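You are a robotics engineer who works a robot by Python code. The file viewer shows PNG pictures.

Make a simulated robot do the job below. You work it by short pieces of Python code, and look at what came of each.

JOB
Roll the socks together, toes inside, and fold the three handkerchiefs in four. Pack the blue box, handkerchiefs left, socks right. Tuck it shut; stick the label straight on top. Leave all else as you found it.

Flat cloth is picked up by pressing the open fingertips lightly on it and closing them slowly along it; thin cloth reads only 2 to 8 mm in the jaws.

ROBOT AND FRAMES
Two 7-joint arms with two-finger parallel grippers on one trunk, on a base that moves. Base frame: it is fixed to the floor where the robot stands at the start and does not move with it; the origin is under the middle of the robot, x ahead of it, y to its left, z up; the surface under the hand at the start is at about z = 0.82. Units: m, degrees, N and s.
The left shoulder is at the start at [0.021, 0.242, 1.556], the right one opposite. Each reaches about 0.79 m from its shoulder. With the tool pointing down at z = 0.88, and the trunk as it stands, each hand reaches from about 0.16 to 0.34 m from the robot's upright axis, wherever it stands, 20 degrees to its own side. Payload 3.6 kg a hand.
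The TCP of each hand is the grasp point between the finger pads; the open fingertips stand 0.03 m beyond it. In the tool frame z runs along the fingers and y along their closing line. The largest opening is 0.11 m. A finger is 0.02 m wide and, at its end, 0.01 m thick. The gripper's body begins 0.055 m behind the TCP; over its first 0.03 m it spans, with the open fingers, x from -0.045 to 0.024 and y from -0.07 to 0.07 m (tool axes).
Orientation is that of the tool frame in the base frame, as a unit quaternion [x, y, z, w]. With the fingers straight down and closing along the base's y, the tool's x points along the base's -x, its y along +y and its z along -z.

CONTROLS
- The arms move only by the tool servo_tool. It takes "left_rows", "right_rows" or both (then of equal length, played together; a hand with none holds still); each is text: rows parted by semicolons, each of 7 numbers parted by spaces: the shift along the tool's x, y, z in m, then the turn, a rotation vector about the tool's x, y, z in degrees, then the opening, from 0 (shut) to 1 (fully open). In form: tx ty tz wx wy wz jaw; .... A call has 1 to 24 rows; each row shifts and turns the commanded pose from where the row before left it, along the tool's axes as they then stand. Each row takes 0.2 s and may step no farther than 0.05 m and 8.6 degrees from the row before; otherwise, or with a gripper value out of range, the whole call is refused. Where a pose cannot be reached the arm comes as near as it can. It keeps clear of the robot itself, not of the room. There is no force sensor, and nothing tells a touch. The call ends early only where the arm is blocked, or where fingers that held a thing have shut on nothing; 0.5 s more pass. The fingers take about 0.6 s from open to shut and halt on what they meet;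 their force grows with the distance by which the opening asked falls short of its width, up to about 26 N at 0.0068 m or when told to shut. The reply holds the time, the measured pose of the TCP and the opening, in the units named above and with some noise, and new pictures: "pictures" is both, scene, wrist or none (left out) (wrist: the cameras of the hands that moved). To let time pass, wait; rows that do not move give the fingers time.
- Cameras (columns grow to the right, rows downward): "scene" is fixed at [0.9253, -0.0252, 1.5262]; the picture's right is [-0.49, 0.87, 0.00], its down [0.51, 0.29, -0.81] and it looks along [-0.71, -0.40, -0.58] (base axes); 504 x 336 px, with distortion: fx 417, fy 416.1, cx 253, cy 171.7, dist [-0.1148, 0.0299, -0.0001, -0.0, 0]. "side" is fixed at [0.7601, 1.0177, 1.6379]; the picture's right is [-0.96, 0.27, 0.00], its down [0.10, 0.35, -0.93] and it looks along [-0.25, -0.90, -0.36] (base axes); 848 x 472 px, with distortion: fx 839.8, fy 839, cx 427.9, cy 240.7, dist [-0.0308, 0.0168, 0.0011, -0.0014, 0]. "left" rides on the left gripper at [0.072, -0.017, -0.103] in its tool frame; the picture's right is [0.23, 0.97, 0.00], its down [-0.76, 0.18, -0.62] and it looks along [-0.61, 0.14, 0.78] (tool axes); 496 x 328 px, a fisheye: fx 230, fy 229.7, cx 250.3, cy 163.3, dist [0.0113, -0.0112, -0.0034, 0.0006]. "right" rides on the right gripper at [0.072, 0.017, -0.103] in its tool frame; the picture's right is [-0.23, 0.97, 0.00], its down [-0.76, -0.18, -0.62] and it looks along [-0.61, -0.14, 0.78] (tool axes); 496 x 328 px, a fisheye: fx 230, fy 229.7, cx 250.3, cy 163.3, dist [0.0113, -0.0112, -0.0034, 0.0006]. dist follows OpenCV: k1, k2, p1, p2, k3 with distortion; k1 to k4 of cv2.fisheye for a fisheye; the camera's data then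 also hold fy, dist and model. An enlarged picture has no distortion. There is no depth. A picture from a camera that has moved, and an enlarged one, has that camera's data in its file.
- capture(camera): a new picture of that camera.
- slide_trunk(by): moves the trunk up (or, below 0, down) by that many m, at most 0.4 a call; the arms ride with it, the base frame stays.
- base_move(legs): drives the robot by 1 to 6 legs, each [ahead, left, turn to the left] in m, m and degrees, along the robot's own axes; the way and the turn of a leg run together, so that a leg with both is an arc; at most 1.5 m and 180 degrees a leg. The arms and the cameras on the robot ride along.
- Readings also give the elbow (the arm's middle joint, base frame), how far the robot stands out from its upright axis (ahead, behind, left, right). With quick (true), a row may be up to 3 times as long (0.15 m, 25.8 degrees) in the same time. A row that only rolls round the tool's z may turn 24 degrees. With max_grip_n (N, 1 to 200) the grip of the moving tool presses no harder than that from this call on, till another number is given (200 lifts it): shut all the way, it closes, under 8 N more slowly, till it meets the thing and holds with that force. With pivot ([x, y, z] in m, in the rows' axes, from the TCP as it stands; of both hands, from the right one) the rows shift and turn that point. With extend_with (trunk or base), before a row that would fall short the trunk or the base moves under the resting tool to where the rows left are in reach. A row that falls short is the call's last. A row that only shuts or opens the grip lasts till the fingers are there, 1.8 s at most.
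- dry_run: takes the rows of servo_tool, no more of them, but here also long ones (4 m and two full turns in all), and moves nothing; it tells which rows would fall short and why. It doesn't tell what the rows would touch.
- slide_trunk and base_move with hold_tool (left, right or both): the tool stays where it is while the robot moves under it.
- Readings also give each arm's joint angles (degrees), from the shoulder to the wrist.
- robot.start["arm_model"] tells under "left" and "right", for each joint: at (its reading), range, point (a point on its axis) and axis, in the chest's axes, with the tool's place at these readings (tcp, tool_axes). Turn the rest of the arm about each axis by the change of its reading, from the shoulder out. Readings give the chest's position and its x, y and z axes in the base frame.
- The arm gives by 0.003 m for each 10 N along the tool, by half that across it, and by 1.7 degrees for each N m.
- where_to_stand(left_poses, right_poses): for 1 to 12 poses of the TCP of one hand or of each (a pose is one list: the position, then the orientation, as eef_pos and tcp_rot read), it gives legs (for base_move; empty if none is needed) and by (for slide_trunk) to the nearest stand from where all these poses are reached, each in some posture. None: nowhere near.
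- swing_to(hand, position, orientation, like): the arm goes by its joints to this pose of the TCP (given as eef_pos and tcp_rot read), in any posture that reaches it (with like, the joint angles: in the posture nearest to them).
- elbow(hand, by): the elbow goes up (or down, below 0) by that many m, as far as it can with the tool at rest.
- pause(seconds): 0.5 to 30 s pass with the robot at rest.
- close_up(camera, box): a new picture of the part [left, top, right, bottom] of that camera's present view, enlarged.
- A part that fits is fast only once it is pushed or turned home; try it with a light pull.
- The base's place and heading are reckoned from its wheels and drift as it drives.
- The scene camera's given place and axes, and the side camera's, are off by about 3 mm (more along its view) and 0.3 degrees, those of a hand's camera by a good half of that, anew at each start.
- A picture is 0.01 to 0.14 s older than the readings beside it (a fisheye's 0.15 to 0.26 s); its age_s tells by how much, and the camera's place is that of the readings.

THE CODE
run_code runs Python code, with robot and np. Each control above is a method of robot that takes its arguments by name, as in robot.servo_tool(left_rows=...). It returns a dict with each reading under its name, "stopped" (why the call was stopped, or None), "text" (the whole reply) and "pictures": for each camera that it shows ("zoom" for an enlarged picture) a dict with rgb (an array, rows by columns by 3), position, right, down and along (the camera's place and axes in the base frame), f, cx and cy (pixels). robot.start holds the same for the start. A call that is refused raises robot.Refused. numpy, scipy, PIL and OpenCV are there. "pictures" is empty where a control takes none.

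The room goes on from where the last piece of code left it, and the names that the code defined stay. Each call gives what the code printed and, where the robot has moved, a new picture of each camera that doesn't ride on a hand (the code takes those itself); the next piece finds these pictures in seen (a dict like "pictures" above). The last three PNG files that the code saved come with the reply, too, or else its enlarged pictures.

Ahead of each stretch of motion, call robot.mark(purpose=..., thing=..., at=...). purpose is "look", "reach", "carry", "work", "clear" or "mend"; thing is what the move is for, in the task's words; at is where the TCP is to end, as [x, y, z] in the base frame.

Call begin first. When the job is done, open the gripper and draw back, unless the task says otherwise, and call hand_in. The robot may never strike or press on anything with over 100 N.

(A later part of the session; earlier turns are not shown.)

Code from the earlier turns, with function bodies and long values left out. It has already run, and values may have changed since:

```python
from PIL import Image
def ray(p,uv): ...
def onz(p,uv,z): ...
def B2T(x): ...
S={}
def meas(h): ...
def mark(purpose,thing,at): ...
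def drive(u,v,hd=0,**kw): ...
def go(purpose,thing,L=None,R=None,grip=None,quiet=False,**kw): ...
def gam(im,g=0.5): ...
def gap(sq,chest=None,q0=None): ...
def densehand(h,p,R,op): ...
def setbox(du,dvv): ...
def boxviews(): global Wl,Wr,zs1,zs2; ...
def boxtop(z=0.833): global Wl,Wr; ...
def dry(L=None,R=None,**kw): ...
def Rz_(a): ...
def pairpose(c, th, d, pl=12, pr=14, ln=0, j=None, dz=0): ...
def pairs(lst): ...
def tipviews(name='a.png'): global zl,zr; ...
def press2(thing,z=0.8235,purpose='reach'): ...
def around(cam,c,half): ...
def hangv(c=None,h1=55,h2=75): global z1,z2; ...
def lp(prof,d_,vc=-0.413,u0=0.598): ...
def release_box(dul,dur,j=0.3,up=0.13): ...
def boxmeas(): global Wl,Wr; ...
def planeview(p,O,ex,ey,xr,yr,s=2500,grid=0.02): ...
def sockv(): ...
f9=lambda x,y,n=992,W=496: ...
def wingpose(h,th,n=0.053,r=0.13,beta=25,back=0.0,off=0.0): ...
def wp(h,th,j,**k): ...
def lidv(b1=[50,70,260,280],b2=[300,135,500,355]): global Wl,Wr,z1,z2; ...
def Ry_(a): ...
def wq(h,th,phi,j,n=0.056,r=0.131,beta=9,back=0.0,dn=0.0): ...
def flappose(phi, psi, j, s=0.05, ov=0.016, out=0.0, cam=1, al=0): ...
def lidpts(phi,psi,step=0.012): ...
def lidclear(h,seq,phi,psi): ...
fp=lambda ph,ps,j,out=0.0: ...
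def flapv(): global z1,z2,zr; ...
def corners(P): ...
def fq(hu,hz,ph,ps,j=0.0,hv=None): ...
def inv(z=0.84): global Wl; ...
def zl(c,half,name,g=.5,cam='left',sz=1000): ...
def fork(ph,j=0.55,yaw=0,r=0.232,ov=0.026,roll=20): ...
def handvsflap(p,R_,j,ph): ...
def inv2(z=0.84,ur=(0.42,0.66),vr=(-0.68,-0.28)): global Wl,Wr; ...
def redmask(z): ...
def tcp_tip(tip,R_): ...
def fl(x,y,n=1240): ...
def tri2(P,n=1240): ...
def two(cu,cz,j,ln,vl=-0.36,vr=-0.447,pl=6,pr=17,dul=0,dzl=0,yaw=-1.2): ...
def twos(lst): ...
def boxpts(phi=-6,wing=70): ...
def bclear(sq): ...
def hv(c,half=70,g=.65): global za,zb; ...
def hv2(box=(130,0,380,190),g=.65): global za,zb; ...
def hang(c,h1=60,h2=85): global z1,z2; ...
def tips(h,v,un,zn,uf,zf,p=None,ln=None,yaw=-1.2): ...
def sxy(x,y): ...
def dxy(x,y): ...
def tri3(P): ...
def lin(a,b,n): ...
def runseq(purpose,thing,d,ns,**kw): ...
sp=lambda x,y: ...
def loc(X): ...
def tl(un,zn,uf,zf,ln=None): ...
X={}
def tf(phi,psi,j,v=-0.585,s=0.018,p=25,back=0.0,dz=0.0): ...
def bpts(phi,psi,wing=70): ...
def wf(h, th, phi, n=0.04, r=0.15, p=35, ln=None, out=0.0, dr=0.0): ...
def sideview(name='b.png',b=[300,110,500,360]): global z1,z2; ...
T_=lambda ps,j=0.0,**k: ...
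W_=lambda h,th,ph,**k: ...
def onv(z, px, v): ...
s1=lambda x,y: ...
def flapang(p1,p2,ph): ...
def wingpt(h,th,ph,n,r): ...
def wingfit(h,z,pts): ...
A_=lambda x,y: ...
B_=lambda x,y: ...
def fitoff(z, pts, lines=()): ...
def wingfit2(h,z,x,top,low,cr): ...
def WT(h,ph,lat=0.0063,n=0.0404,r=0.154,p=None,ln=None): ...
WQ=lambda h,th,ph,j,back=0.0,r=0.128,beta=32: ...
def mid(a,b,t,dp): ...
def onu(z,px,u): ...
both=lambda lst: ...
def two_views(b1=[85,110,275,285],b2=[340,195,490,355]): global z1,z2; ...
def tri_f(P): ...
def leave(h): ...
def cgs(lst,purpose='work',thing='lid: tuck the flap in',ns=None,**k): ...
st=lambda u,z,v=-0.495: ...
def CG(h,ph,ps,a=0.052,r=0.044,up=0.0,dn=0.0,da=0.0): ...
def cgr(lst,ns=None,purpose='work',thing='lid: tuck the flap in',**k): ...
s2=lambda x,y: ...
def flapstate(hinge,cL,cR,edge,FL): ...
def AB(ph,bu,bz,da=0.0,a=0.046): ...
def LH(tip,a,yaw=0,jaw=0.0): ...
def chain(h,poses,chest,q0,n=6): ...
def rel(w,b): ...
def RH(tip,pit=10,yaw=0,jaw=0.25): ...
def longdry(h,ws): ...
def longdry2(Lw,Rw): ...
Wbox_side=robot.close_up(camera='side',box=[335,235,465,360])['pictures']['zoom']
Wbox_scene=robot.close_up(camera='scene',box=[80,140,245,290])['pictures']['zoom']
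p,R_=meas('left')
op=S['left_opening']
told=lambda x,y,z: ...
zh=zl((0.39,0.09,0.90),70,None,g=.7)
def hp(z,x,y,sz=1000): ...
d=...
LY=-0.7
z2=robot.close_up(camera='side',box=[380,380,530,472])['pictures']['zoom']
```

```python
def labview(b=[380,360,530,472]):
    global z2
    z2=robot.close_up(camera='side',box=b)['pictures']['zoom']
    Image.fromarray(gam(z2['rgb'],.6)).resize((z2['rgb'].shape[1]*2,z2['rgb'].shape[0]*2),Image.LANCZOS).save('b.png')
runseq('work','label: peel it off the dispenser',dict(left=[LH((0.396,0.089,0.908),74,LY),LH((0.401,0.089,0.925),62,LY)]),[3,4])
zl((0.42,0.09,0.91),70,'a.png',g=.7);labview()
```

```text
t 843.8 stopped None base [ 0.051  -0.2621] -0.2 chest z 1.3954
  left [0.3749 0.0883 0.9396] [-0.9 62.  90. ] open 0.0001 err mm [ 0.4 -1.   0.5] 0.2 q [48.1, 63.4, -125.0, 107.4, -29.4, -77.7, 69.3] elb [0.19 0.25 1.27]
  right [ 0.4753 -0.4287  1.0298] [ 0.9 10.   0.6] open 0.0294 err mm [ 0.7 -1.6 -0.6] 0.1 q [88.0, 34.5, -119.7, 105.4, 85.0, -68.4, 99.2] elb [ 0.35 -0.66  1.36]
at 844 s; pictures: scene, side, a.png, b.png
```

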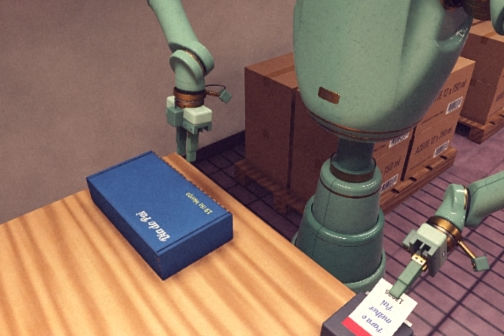

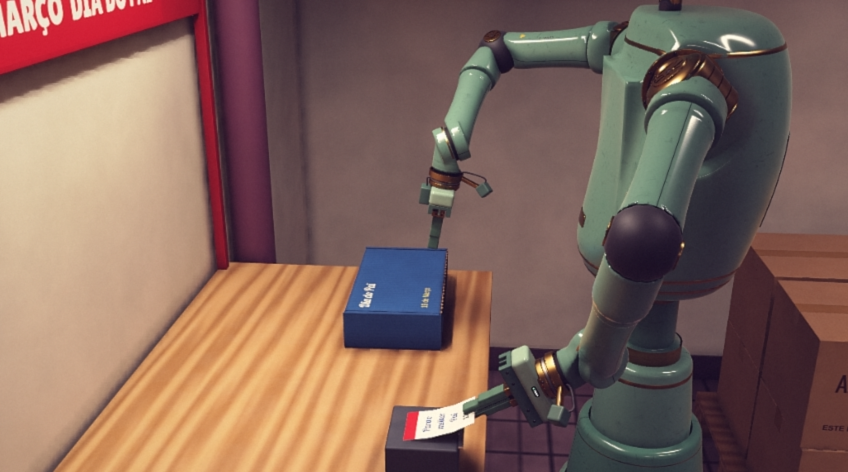

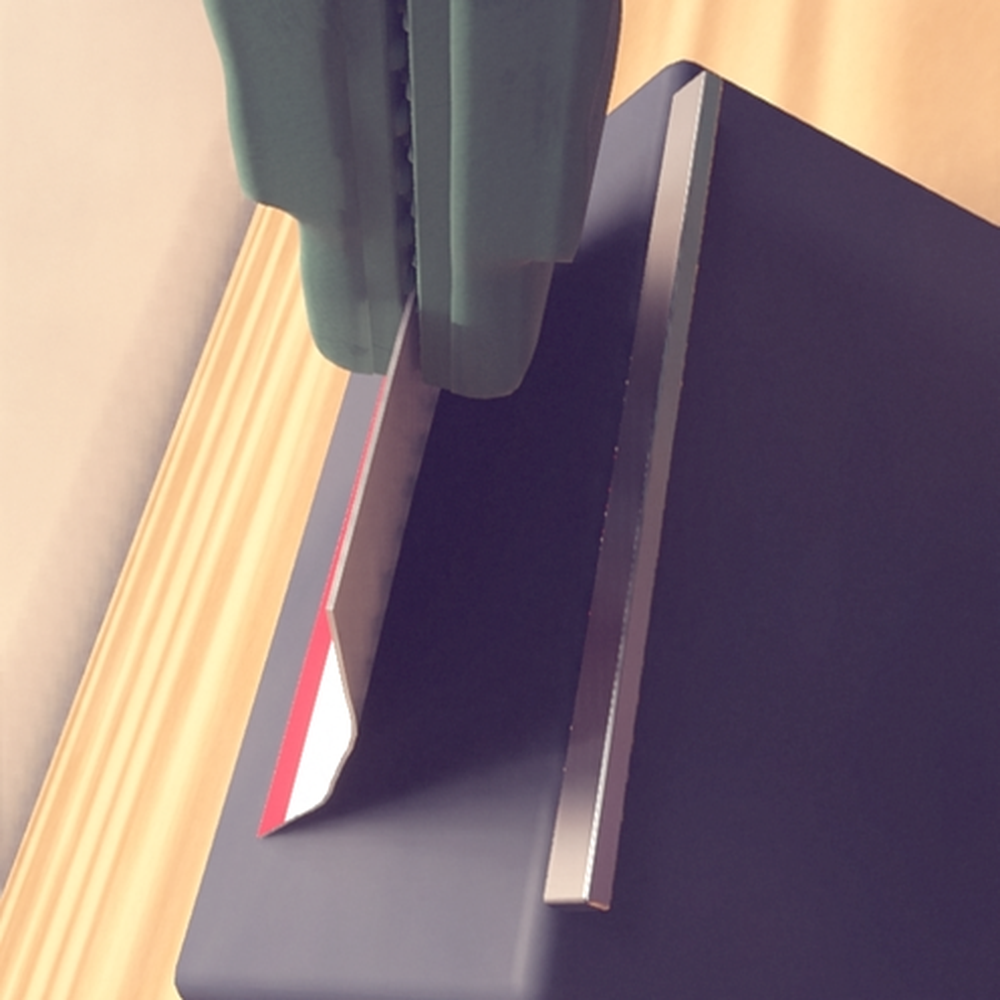

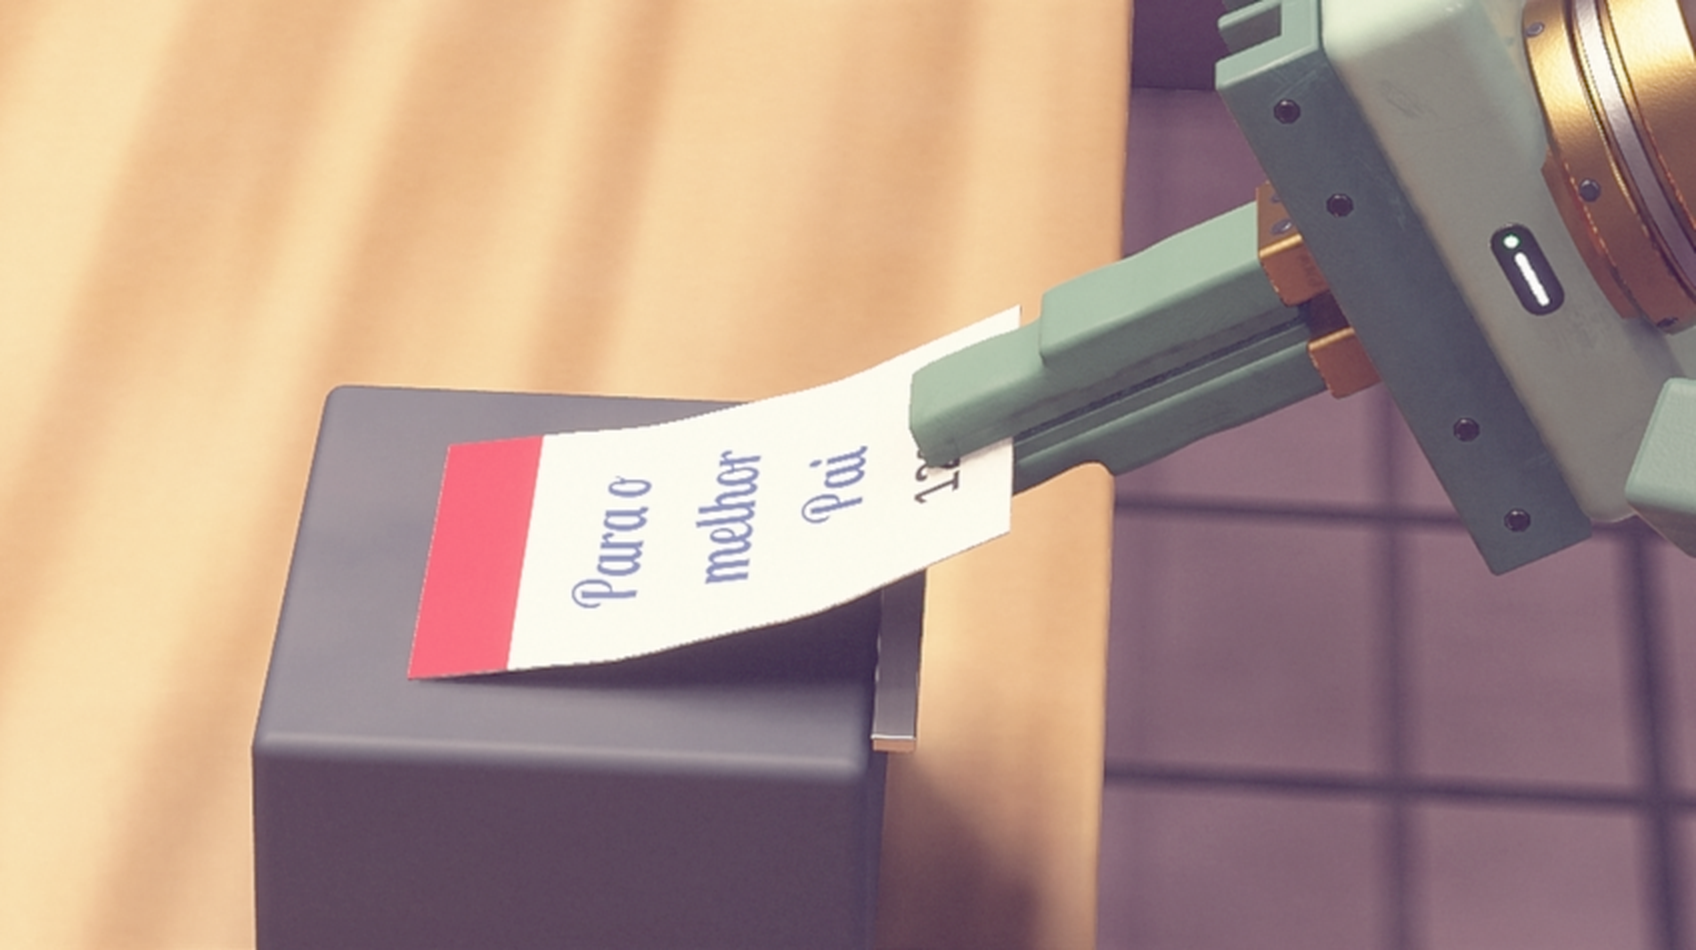

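```python
Lw=[LH((0.408,0.089,0.96),62,LY),LH((0.42,0.06,1.0),66,LY),LH((0.485,-0.24,1.0),70,0.3)]
sq=dry(L=Lw,vmax=0.035);gap(sq)
go('carry','label: lift it clear and carry it to the box',L=Lw,vmax=0.035)
two_views([170,150,300,260],[380,250,500,340])
```

```text
every row is in reach
gaps arm-arm, arm-hand, hand-hand [0.145 0.109 0.083] [13 13 13]
t 846.8 stopped None base [ 0.051  -0.2621] -0.2 chest z 1.3943
  left [ 0.4573 -0.2425  1.0109] [ 0.2 69.8 90. ] open 0.0001 err mm [ 0.5 -2.4  0.6] 0.2 q [42.6, 15.5, -100.8, 98.8, 4.2, -109.2, 47.8] elb [0.28 0.03 1.16]
  right [ 0.4754 -0.4288  1.0297] [ 0.9 10.   0.6] open 0.0294 err mm [ 0.8 -1.7 -0.7] 0.1 q [88.1, 34.6, -119.7, 105.5, 85.1, -68.5, 99.2] elb [ 0.35 -0.66  1.36]
at 847 s; pictures: scene, side, a.png, b.png
```

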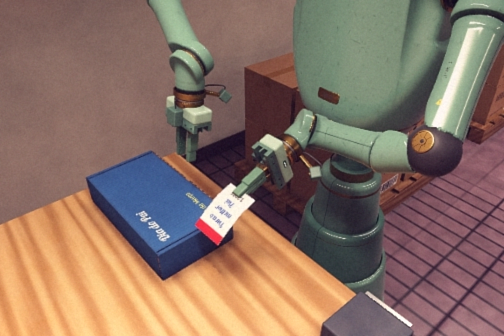

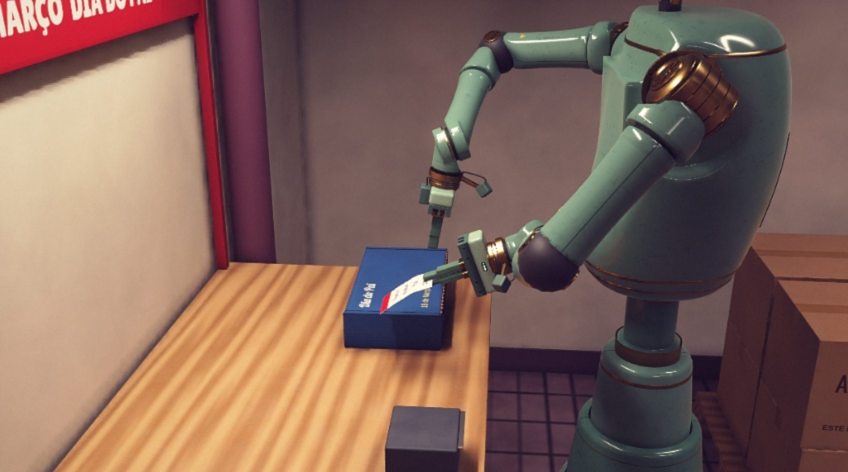

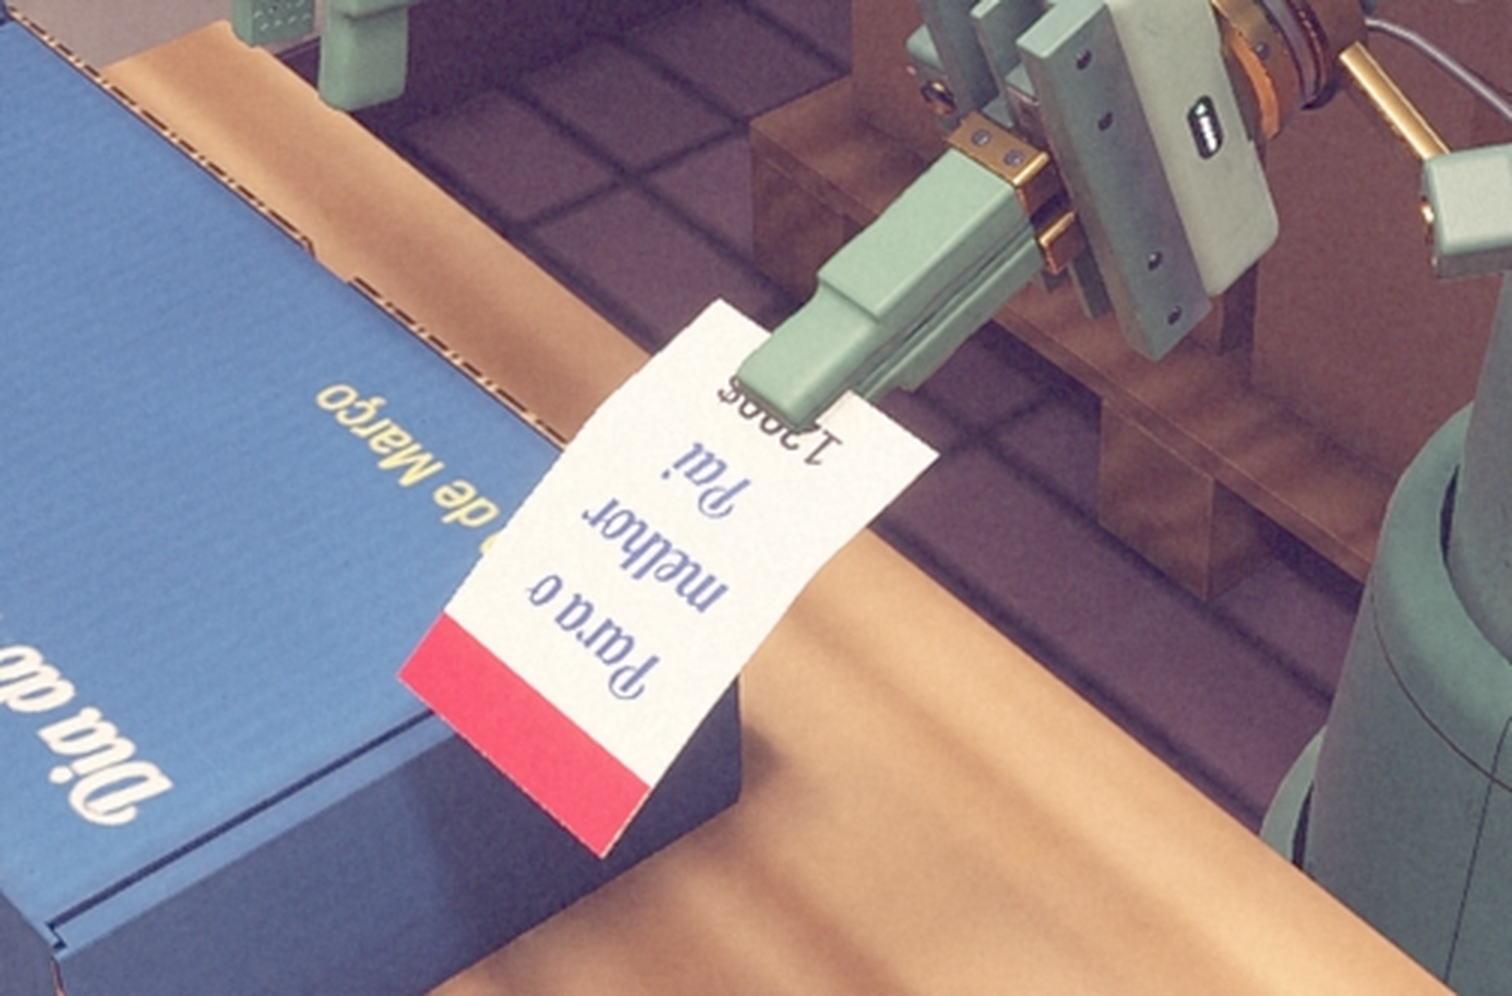

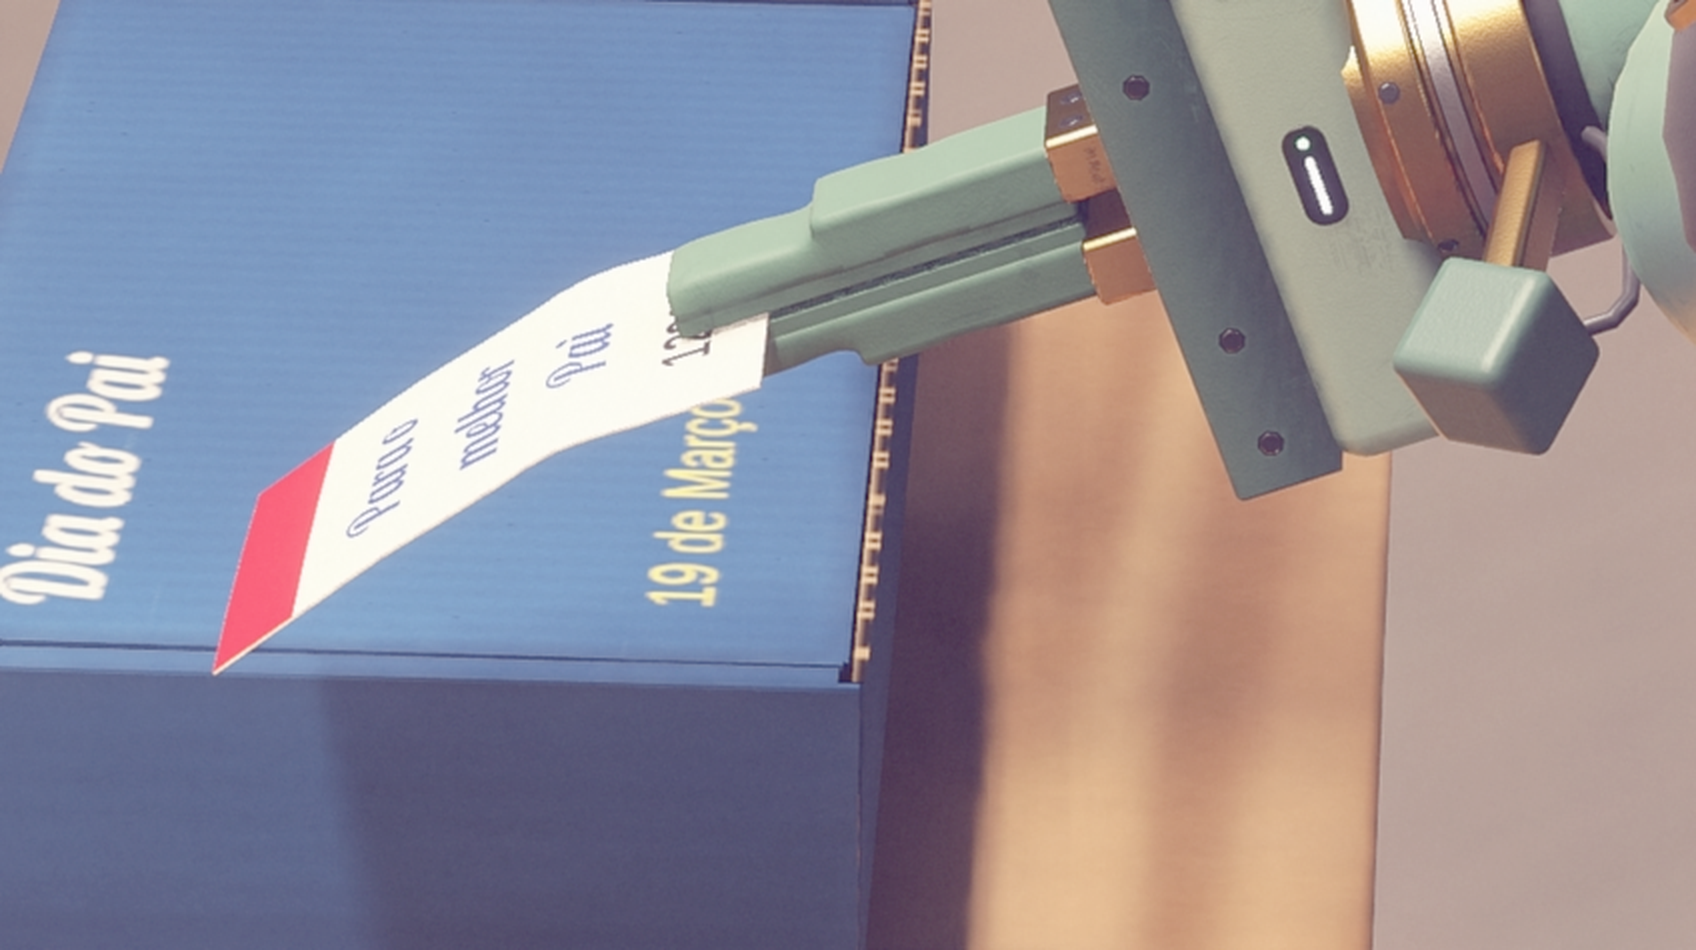

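```python
tri_f(dict(fl=((603,857),(214,672)),fr=((397,678),(259,494)),nl=((938,454),(761,386)),rl=((651,786),(295,615)),rr=((444,611),(334,440))))
def yawof(a,b): d=b-a;return np.degrees(np.arctan2(d[1],d[0]))
print('far edge yaw',yawof(X['fr'],X['fl'])-90,'left edge',yawof(X['nl'],X['fl']),'width',np.linalg.norm(X['fl']-X['fr']))
p,R_=meas('left');print('told tip',p+0.03*R_[:,2])
Image.fromarray(gam(Wbox_scene['rgb'],.6)).resize((Wbox_scene['rgb'].shape[1]*3,Wbox_scene['rgb'].shape[0]*3),Image.LANCZOS).save('a.png')
Image.fromarray(gam(Wbox_side['rgb'],.55)).resize((Wbox_side['rgb'].shape[1]*2,Wbox_side['rgb'].shape[0]*2),Image.LANCZOS).save('b.png')
```

```text
fl [ 0.5611 -0.1836  0.9449] [0.0007, 0.0007]
fr [ 0.5626 -0.2601  0.9438] [0.0008, 0.0008]
nl [ 0.4642 -0.1865  1.0026] [0.0003, 0.0003]
rl [ 0.5466 -0.1849  0.9559] [0.0007, 0.0007]
rr [ 0.5484 -0.2606  0.9552] [0.0006, 0.0006]
far edge yaw 1.1516655572612962 left edge 1.6850643660894027 width 0.07649121581178218
told tip [ 0.4855 -0.2424  1.0005]
at 847 s; pictures: a.png, b.png
```

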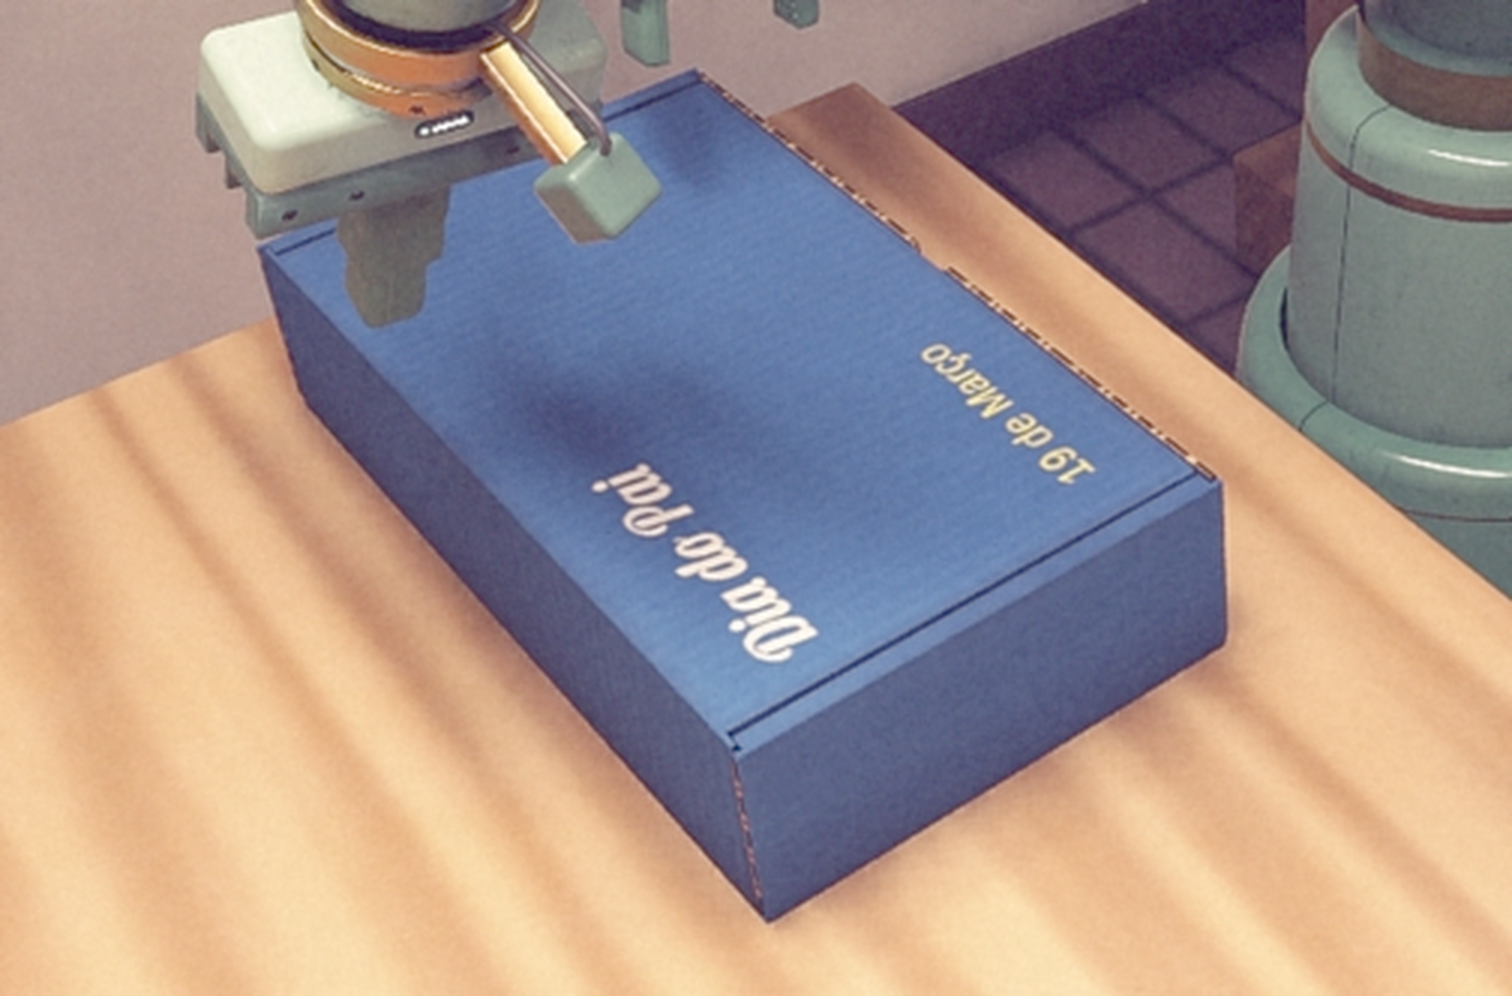

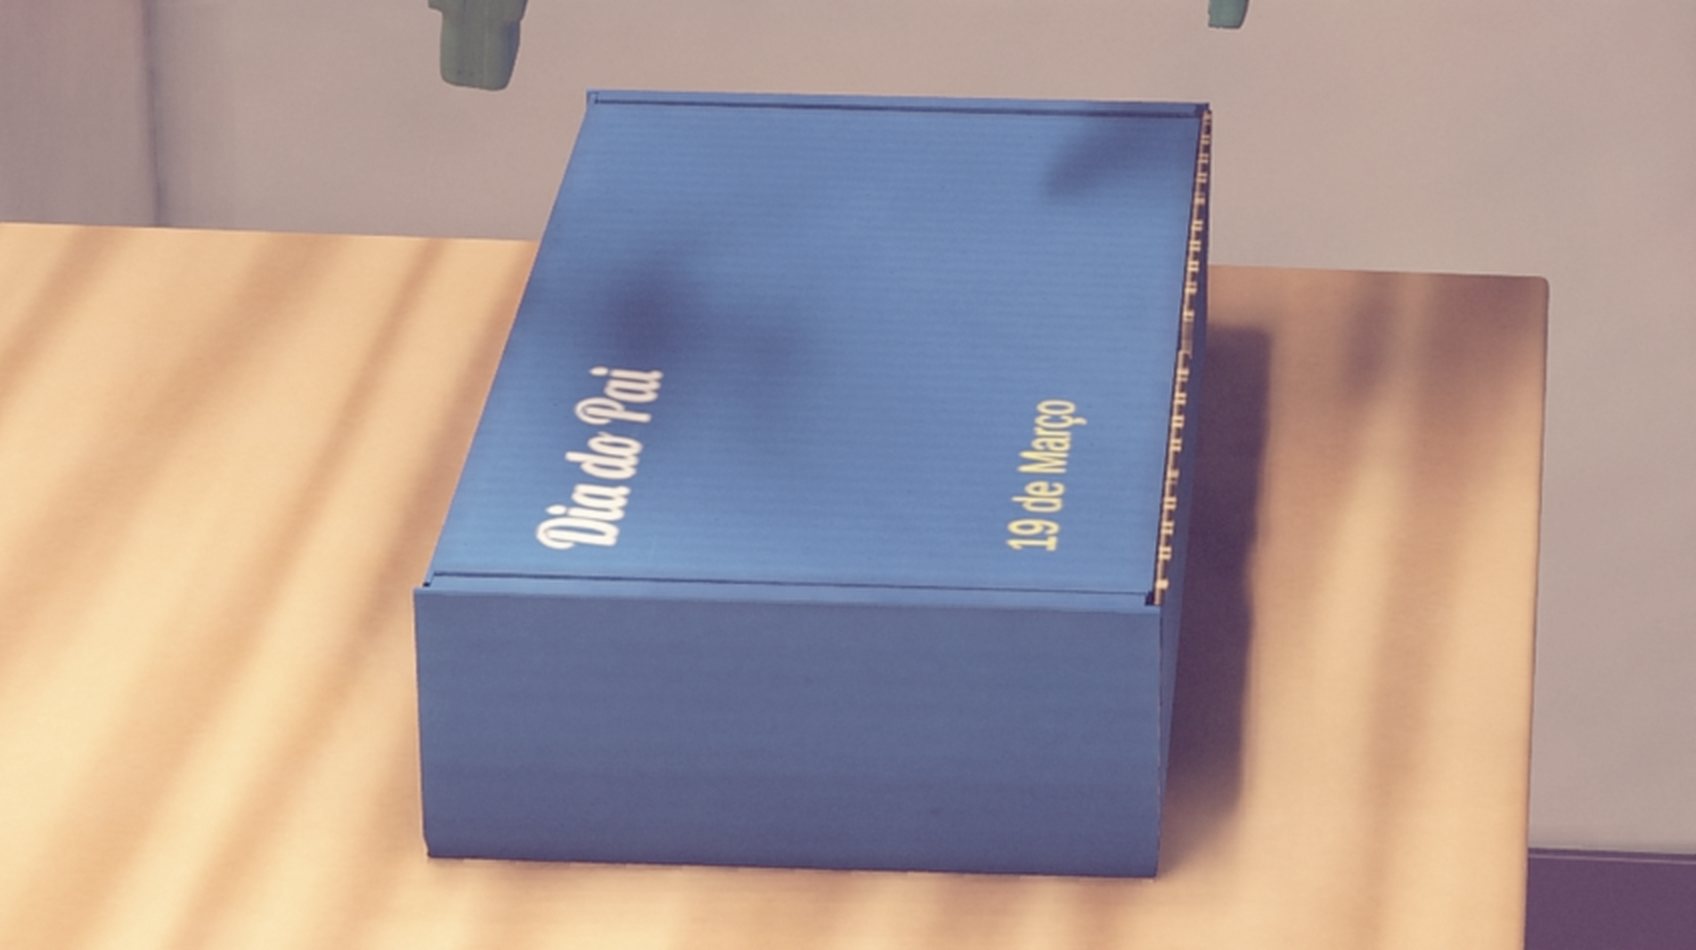

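```python
z1,z2=Wbox_scene,Wbox_side
tri_f(dict(BR=((258,248),(588,91)),FR=((697,69),(1209,104)),BL=((740,758),(415,590)),FL=((1222,483),(1160,612)),dot=((598,486),(596,371)),iend=((648,466),(658,369)),oend=((924,346),(1060,400))))
print('yaw',yawof(X['BR'],X['BL'])-90,yawof(X['FR'],X['FL'])-90,yawof(X['FL'],X['BL']),yawof(X['FR'],X['BR']))
BC=(X['BR']+X['FR']+X['BL']+X['FL'])/4;print('centre',BC)
mark('carry','label: drive it over the lid',LH((0.504,-0.488,1.0),70)[0])
drive(0.07,-0.50)
two_views([115,120,245,230],[365,215,485,305])
```

```text
BR [ 0.6544 -0.6364  0.897 ] [0.0008, 0.0008]
FR [ 0.4584 -0.6393  0.8974] [0.0006, 0.0006]
BL [ 0.6474 -0.273   0.9004] [0.0006, 0.0006]
FL [ 0.4522 -0.2791  0.8981] [0.0006, 0.0006]
dot [ 0.6204 -0.4185  0.8992] [0.0005, 0.0005]
iend [ 0.6025 -0.4146  0.9016] [0.001, 0.001]
oend [ 0.4884 -0.4141  0.8964] [0.0006, 0.0006]
yaw 1.1028839982270568 0.9805658567385649 1.7753906112963431 0.8619818181524252
centre [ 0.5531 -0.457   0.8982]
t 849.1 stopped None base [ 0.0707 -0.5043] -0.2 chest z 1.3945
  left [ 0.4787 -0.4864  1.0102] [ 0.2 69.8 90. ] open 0.0001 err mm [0. 0. 0.] 0.0 q [42.7, 15.7, -101.0, 98.9, 4.1, -109.0, 47.8] elb [ 0.3  -0.21  1.16]
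  right [ 0.4967 -0.6737  1.0295] [ 1.5 10.   1.3] open 0.0294 err mm [0. 0. 0.] 0.0 q [88.1, 34.6, -119.7, 105.6, 85.2, -68.5, 99.2] elb [ 0.37 -0.91  1.36]
at 849 s; pictures: scene, side, a.png, b.png
```

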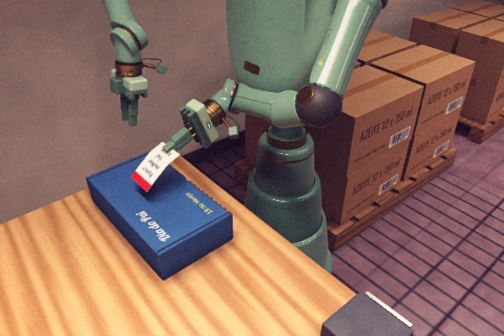

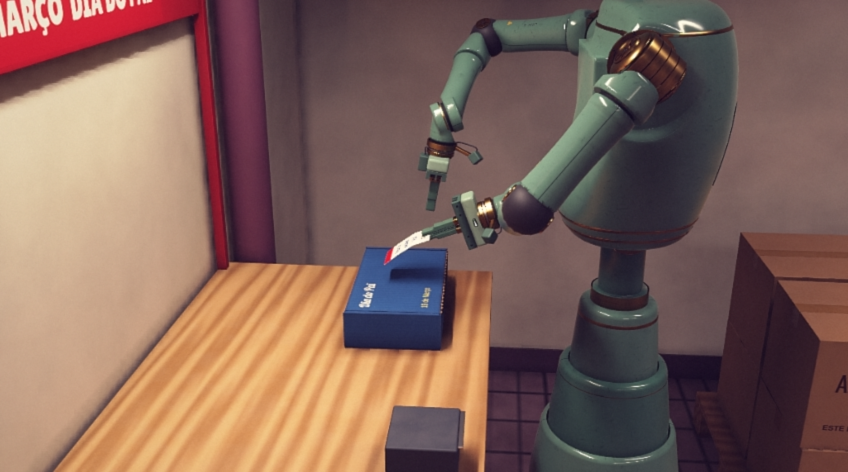

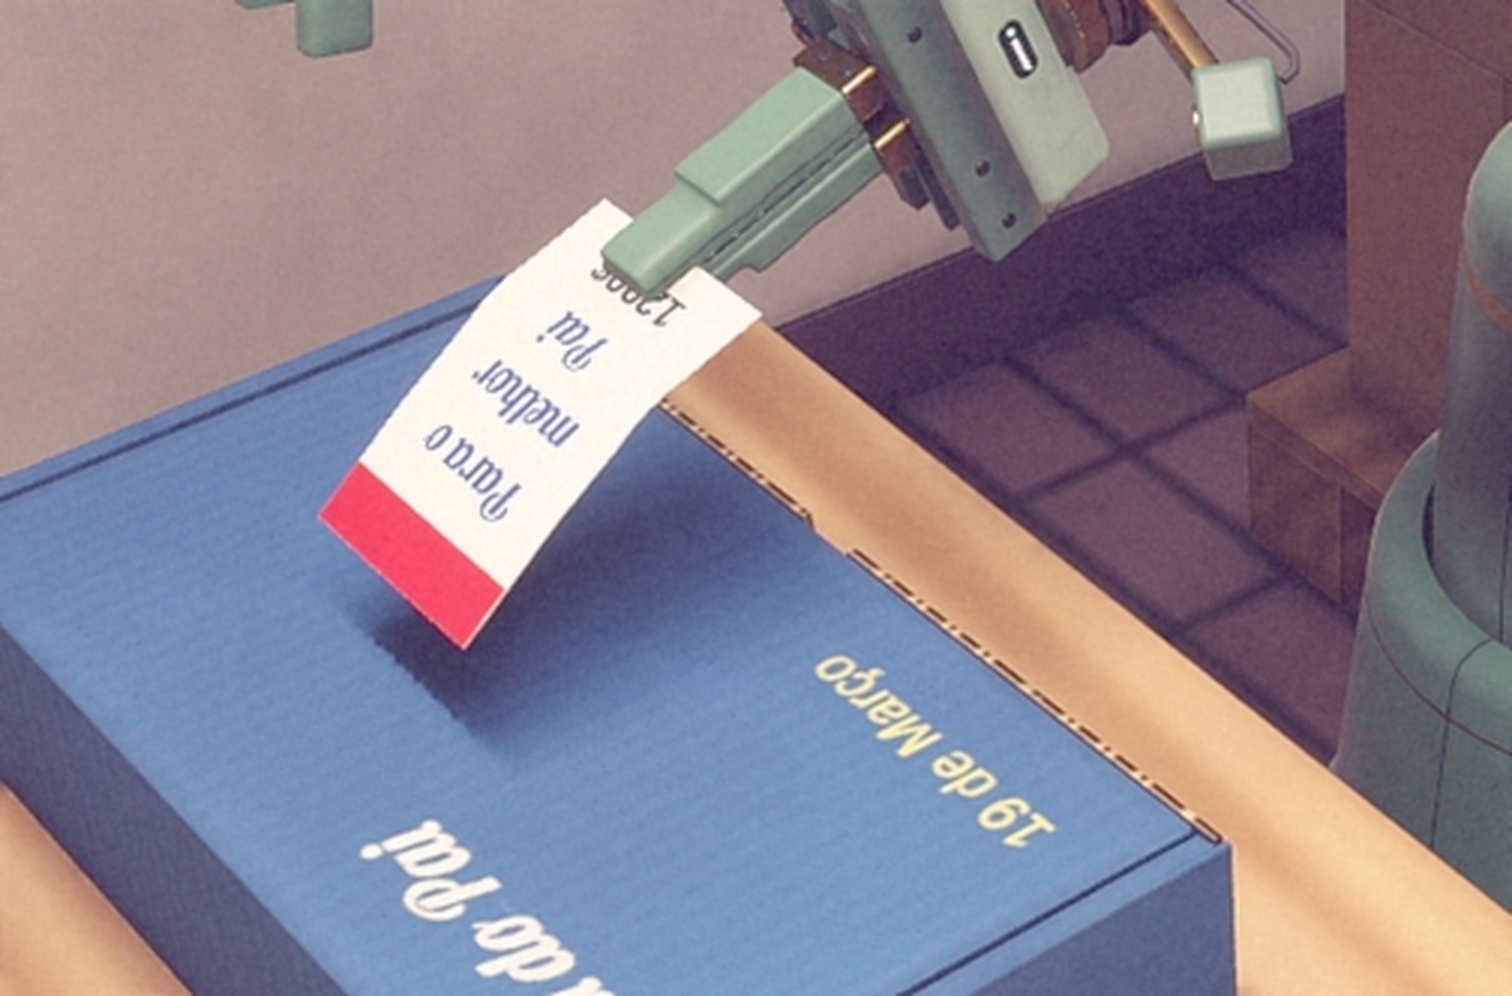

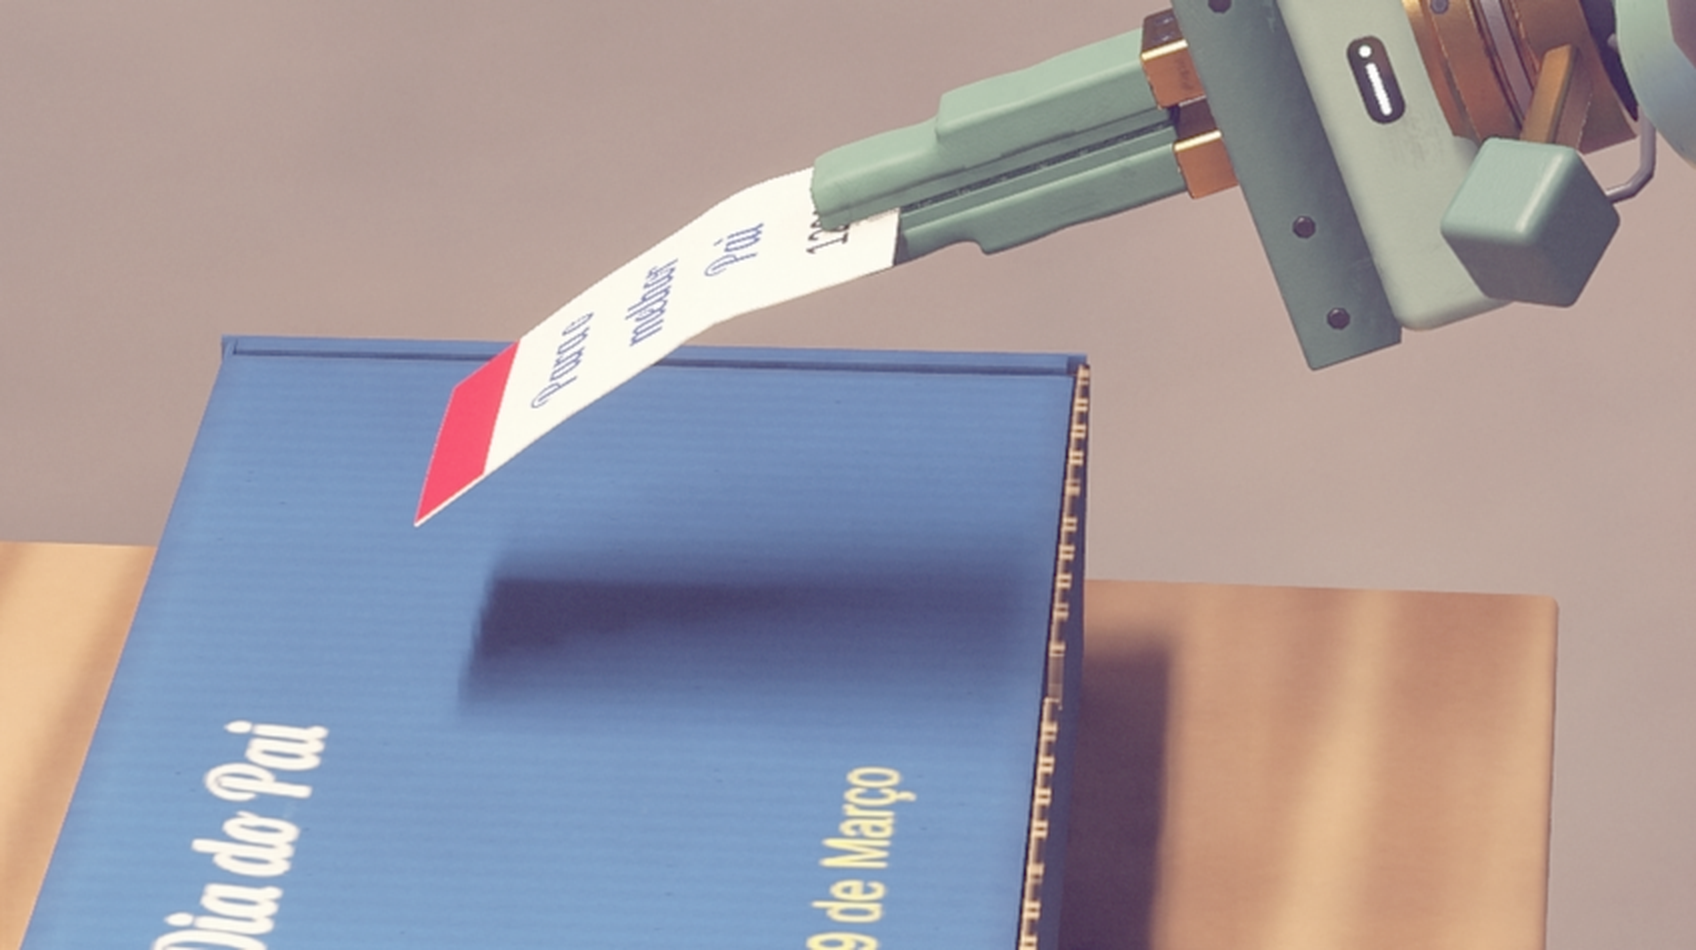

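```python
tri_f(dict(fl=((464,651),(415,525)),fr=((318,516),(456,387)),nl=((761,315),(892,266)),rl=((503,587),(485,473)),rr=((359,461),(520,339)),tipl=((650,300),(826,230)),dot=((372,852),(237,727))))
print('far edge yaw',yawof(X['fr'],X['fl'])-90,yawof(X['rr'],X['rl'])-90,'left edge',yawof(X['nl'],X['fl']))
# far edge from the scene camera alone, at one height
zf=(X['fl'][2]+X['fr'][2])/2
a=B2T(onz(z1,(np.array((318,516))+.5)/3-.5,zf));b=B2T(onz(z1,(np.array((464,651))+.5)/3-.5,zf));print(yawof(a,b)-90)
a=B2T(onz(z2,(np.array((456,387))+.5)/2-.5,zf));b=B2T(onz(z2,(np.array((415,525))+.5)/2-.5,zf));print(yawof(a,b)-90)
p,R_=meas('left');print('told tip',p+0.03*R_[:,2],'left corner',p+0.03*R_[:,2]+0.01*R_[:,0])
zr=zl((0.56,-0.49,0.92),110,'a.png',g=.7,cam='right')
zh=zl((0.56,-0.49,0.94),80,'b.png',g=.7,cam='left')
```

```text
fl [ 0.5834 -0.4234  0.9424] [0.001, 0.001]
fr [ 0.5843 -0.5014  0.9413] [0.0008, 0.0008]
nl [ 0.4866 -0.4265  1.0006] [0.0004, 0.0004]
rl [ 0.5691 -0.4262  0.9534] [0.0005, 0.0005]
rr [ 0.5705 -0.501   0.9528] [0.0006, 0.0006]
tipl [ 0.5021 -0.4565  0.9966] [0.0002, 0.0002]
dot [ 0.6199 -0.4175  0.8994] [0.0007, 0.0007]
far edge yaw 0.65545416313023 1.0624293157192426 left edge 1.8243148333107906
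0.9538838236076543
0.4772962945315271
told tip [ 0.5069 -0.4863  0.9998] left corner [ 0.5068 -0.4763  0.9998]
at 849 s; pictures: a.png, b.png
```

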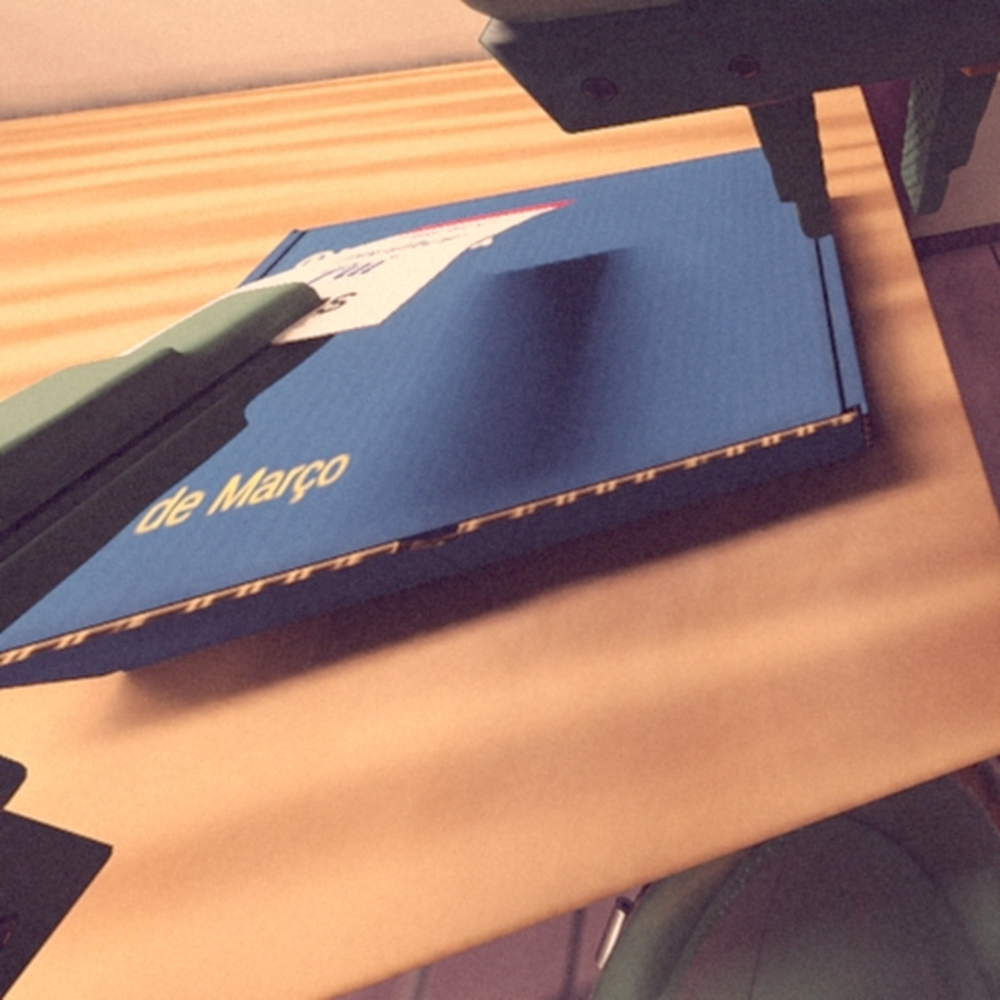

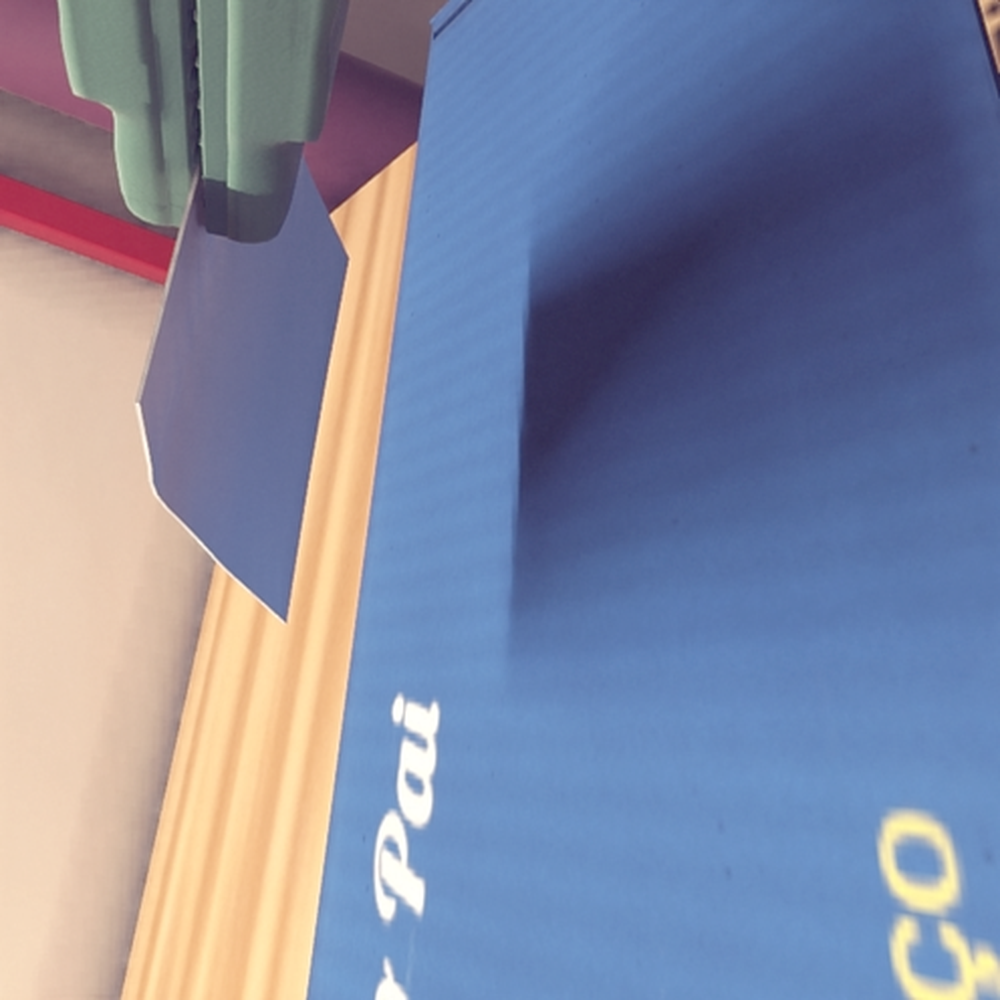

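```python
LY2=0.2
lv=lambda u:-0.4870+0.019*(u-0.507)
L1=[LH((0.520,lv(0.520),0.965),78,LY2),LH((0.5264,lv(0.5264),0.942),82,LY2)]
L2=[LH((0.5220,lv(0.522),0.930),81,LY2),LH((0.520,lv(0.52),0.9205),80,LY2)]
RP=lambda u,z,pit=10,j=0.30:RH((u,lv(u),z),pit,1.0,j)
R1=[RH((0.575,-0.60,0.99),10,1,0.29),RH((0.598,-0.56,0.975),10,1,0.30)]
R2=[RP(0.599,0.955),RP(0.599,0.915),RP(0.599,0.902)]
print(longdry2(L1+L2+[L2[-1]],R1+R2))
for lw,rw in zip(L1+L2+[L2[-1]],R1+R2):
    A_l=densehand('left',lw[0],lw[1],0.008);A_r=densehand('right',rw[0],rw[1],0.033)
    print(np.linalg.norm(A_l[:,None]-A_r[None],axis=2).min().round(3))
```

```text
every row is in reach
0.068
0.061
0.054
0.034
0.031
at 849 s; pictures: scene, side
```

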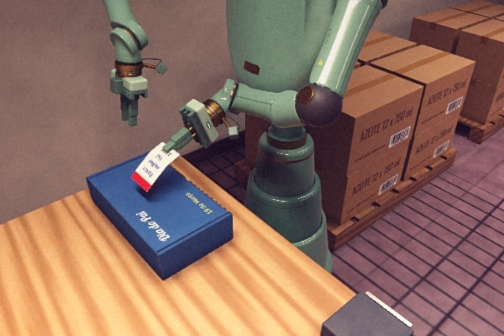

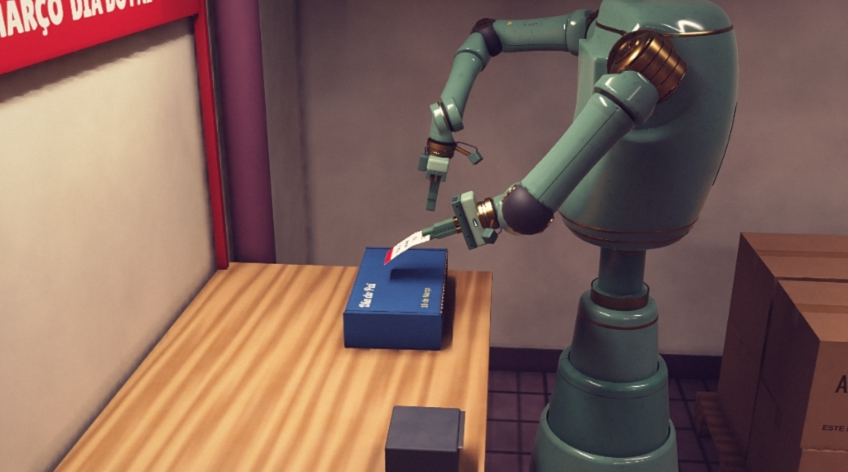

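```python
go('carry','label: lower its far edge to the lid',L=[LH((0.519,lv(0.519),0.968),77,LY2),LH((0.5264,lv(0.5264),0.946),82,LY2)],R=R1,vmax=0.025)
two_views([105,140,235,250],[365,225,485,315])
zh=zl((0.58,-0.49,0.91),70,'c.png',g=.7,cam='left')
```

```text
t 851.7 stopped None base [ 0.0707 -0.504 ] -0.1 chest z 1.3944
  left [ 0.4962 -0.4862  0.95  ] [ 0.3 82.  90.1] open 0.0001 err mm [-0.5  0.5 -0.2] 0.1 q [38.8, 8.2, -107.3, 73.7, -12.6, -102.6, 61.3] elb [ 0.28 -0.25  1.14]
  right [ 0.5934 -0.5599  1.0038] [ 1.3 10.   0.2] open 0.0324 err mm [ 0.6  0.2 -0.7] 0.1 q [79.7, 8.5, -112.0, 65.8, 97.6, -69.2, 82.7] elb [ 0.41 -0.77  1.32]
at 852 s; pictures: scene, side, a.png, b.png, c.png
```

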